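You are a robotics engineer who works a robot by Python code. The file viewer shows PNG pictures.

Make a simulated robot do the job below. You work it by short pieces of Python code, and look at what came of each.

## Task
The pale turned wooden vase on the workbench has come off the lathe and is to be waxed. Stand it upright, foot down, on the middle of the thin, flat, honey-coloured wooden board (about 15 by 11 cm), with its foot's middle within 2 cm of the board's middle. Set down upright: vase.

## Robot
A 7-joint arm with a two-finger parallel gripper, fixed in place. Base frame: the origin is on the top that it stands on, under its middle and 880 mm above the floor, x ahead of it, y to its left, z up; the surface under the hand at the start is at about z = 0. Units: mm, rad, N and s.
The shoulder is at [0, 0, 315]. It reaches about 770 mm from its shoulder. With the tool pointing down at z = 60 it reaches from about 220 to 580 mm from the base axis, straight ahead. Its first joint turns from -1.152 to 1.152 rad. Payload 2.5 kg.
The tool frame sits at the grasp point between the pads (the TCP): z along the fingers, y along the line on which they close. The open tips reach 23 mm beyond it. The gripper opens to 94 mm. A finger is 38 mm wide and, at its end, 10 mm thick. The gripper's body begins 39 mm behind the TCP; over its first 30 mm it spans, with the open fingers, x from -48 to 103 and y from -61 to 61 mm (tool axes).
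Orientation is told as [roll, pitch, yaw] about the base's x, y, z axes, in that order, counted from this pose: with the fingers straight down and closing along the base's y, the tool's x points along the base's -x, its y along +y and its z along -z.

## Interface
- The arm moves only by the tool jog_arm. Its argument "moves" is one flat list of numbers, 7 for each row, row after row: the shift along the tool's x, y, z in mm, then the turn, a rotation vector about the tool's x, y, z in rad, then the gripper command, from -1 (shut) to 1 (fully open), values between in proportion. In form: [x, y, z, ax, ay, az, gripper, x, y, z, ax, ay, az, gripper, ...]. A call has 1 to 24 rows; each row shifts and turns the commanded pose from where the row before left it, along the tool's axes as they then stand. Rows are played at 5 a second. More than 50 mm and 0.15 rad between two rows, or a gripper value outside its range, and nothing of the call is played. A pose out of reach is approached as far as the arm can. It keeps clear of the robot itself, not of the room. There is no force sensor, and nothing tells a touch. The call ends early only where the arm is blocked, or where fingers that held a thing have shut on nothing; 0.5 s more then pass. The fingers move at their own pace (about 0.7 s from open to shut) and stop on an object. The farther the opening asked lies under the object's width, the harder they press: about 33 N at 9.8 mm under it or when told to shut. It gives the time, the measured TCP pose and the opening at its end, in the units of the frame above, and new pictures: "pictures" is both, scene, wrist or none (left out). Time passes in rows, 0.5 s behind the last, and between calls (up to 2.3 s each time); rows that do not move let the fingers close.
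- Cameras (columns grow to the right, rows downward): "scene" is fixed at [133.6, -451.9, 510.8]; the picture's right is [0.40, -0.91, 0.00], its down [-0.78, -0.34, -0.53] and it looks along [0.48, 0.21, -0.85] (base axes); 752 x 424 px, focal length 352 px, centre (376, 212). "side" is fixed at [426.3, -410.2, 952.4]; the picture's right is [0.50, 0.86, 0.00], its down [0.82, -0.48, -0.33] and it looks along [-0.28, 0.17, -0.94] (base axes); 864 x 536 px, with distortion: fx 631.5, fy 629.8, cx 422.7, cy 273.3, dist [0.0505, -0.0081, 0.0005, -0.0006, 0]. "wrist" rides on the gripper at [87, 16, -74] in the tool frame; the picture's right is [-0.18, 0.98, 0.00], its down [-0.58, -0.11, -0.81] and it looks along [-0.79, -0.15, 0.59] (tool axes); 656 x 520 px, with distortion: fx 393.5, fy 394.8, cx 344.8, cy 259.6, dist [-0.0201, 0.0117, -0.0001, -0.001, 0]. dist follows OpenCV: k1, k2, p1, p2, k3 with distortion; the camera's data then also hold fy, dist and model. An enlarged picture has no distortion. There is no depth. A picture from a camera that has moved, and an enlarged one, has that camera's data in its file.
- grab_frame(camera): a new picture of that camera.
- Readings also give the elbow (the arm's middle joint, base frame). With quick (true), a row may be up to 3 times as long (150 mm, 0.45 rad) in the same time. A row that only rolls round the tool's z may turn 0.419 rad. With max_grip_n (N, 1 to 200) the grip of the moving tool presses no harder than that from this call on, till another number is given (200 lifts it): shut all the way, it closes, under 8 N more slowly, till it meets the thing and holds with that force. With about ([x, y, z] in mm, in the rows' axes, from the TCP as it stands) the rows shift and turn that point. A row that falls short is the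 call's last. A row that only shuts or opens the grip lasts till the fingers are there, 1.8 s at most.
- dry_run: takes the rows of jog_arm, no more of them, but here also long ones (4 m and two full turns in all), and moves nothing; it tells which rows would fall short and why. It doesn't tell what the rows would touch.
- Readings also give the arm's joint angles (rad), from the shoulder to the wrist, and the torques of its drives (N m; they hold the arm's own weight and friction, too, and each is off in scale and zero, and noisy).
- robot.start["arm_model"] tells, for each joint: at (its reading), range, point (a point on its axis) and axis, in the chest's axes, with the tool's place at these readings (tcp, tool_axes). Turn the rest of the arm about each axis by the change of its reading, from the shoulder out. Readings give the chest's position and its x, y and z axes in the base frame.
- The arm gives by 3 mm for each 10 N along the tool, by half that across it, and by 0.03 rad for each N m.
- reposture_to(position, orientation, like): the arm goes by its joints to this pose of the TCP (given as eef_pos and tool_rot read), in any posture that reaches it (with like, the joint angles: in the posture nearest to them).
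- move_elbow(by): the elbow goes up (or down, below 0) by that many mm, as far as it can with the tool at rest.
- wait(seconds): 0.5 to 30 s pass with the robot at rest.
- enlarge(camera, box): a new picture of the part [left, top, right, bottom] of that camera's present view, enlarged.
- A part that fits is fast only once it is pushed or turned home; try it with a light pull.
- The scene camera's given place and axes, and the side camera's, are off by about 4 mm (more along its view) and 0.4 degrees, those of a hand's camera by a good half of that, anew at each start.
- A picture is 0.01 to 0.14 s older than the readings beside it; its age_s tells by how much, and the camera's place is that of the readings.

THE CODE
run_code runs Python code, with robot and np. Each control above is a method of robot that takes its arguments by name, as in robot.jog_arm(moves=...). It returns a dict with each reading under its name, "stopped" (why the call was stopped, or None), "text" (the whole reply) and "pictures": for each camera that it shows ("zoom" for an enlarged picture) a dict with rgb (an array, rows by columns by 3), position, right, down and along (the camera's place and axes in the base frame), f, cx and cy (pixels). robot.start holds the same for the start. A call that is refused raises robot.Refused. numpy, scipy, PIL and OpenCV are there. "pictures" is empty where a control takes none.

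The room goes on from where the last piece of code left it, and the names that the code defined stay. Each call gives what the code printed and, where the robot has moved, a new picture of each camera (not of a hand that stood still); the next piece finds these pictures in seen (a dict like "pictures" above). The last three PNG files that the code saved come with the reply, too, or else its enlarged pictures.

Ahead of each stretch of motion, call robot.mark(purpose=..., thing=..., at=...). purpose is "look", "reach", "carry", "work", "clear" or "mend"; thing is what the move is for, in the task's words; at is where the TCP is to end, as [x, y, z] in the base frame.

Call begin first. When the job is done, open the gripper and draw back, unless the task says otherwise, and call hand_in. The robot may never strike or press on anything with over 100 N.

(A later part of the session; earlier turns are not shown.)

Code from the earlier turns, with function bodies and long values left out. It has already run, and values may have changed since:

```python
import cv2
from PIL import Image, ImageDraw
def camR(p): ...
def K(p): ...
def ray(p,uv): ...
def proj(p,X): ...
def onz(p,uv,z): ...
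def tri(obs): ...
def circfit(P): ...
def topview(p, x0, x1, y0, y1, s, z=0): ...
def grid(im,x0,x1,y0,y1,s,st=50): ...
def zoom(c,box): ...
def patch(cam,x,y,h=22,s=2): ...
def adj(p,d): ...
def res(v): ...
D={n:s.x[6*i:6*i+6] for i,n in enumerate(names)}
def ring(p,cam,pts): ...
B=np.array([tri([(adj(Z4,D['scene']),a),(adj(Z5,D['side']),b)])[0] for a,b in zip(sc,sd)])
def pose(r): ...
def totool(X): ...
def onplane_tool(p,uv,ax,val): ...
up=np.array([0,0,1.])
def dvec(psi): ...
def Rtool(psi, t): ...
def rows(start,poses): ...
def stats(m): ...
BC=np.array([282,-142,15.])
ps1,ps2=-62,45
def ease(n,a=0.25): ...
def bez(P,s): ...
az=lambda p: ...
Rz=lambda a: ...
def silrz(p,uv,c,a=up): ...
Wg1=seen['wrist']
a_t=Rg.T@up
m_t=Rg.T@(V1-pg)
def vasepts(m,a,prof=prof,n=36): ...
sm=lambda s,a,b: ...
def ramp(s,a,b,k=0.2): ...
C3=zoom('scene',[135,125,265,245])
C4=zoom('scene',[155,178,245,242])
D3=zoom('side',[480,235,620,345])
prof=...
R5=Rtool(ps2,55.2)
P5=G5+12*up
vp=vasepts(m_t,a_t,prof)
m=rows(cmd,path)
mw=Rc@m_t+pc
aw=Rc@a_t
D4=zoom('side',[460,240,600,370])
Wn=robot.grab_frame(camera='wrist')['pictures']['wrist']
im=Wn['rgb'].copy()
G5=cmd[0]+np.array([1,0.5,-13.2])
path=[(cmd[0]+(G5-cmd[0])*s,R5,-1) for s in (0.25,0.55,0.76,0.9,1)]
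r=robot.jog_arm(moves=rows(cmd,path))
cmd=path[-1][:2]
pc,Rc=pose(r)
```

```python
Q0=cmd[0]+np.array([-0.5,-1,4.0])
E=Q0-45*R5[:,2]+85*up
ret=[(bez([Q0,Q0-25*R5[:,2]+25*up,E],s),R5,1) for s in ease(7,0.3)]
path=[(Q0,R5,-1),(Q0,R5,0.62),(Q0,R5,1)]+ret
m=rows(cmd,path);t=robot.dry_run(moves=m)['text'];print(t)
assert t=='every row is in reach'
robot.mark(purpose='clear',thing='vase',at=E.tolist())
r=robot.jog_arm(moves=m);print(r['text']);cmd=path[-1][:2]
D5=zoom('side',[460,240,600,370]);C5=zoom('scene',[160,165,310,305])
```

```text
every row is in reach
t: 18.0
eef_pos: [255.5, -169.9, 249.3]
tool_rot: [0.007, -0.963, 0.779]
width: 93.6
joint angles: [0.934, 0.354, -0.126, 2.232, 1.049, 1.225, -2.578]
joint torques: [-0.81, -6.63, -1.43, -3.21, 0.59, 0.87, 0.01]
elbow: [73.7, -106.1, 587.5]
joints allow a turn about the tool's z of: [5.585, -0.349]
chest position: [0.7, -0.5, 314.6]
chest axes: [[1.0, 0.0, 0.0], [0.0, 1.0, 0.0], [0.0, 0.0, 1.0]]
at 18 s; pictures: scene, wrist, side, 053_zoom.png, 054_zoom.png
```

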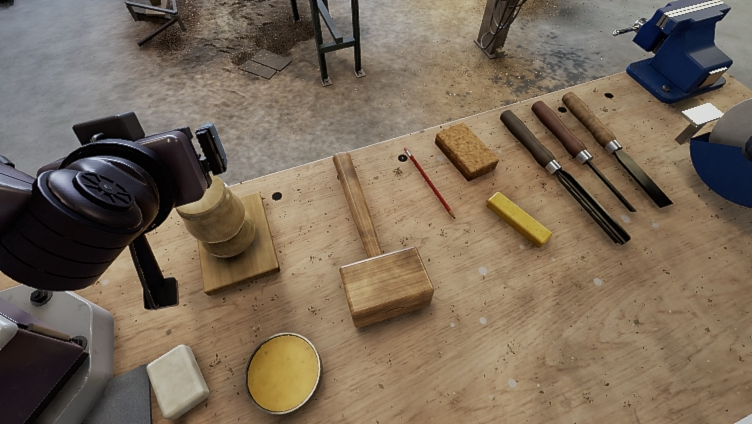

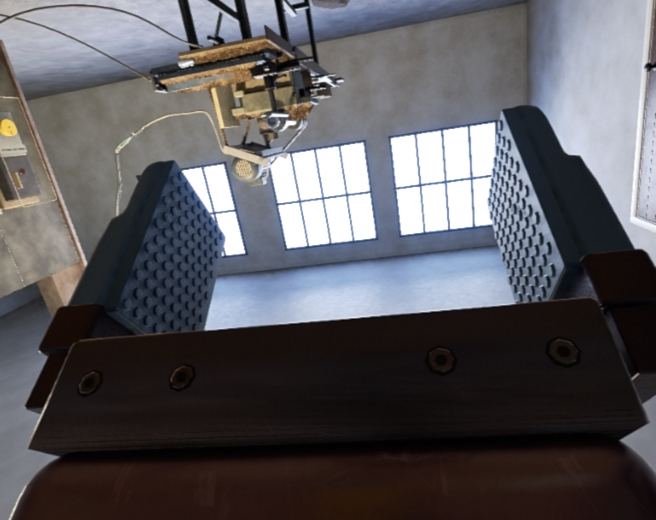

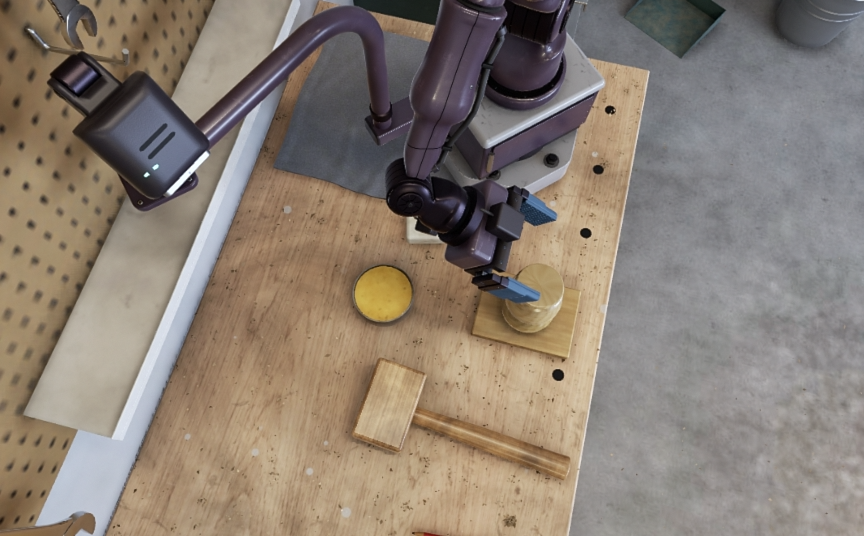

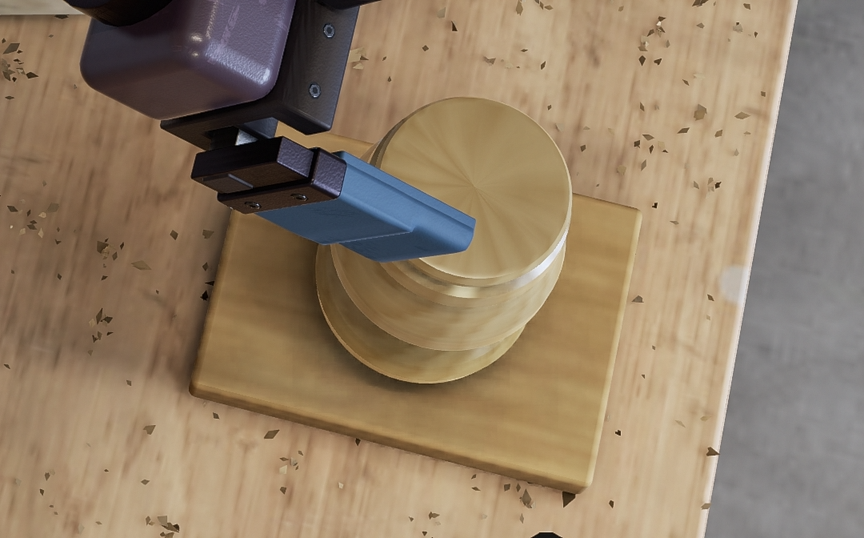

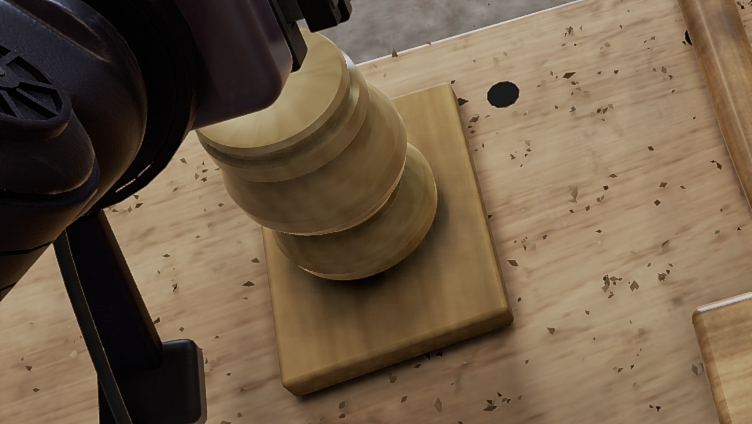

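```python
d5=adj(D5,D['side']);c5=adj(C5,D['scene'])
print('top',onz(d5,(473,186),143).round(1))
print('foot side',circfit(np.array([onz(d5,u,39) for u in[(316,270),(328,322),(370,368),(425,383),(480,369),(518,338)]])))
print('foot scene',circfit(np.array([onz(c5,u,37) for u in[(410,145),(432,172),(437,203),(412,252),(350,280),(300,266),(277,240)]])))
print('board',((onz(d5,(641,209),17)+onz(d5,(191,385),17))/2).round(1),B.mean(0).round(1))
```

```text
top [ 279.8 -142.8  143. ]
foot side (array([ 281. , -143.6]), np.float64(39.4), array([-0.1, -0.1,  0.5, -0.1, -0.6,  0.4]))
foot scene (array([ 279.4, -144.3]), np.float64(40.1), array([ 1. , -1. , -0.6,  0.8,  0.5, -1.1,  0.4]))
board [ 282.4 -142.8   17. ] [ 282.7 -142.5   15.2]
at 18 s; pictures: none, as the robot has not moved
```

Request:
hand_in()

```text
Handed in.
```

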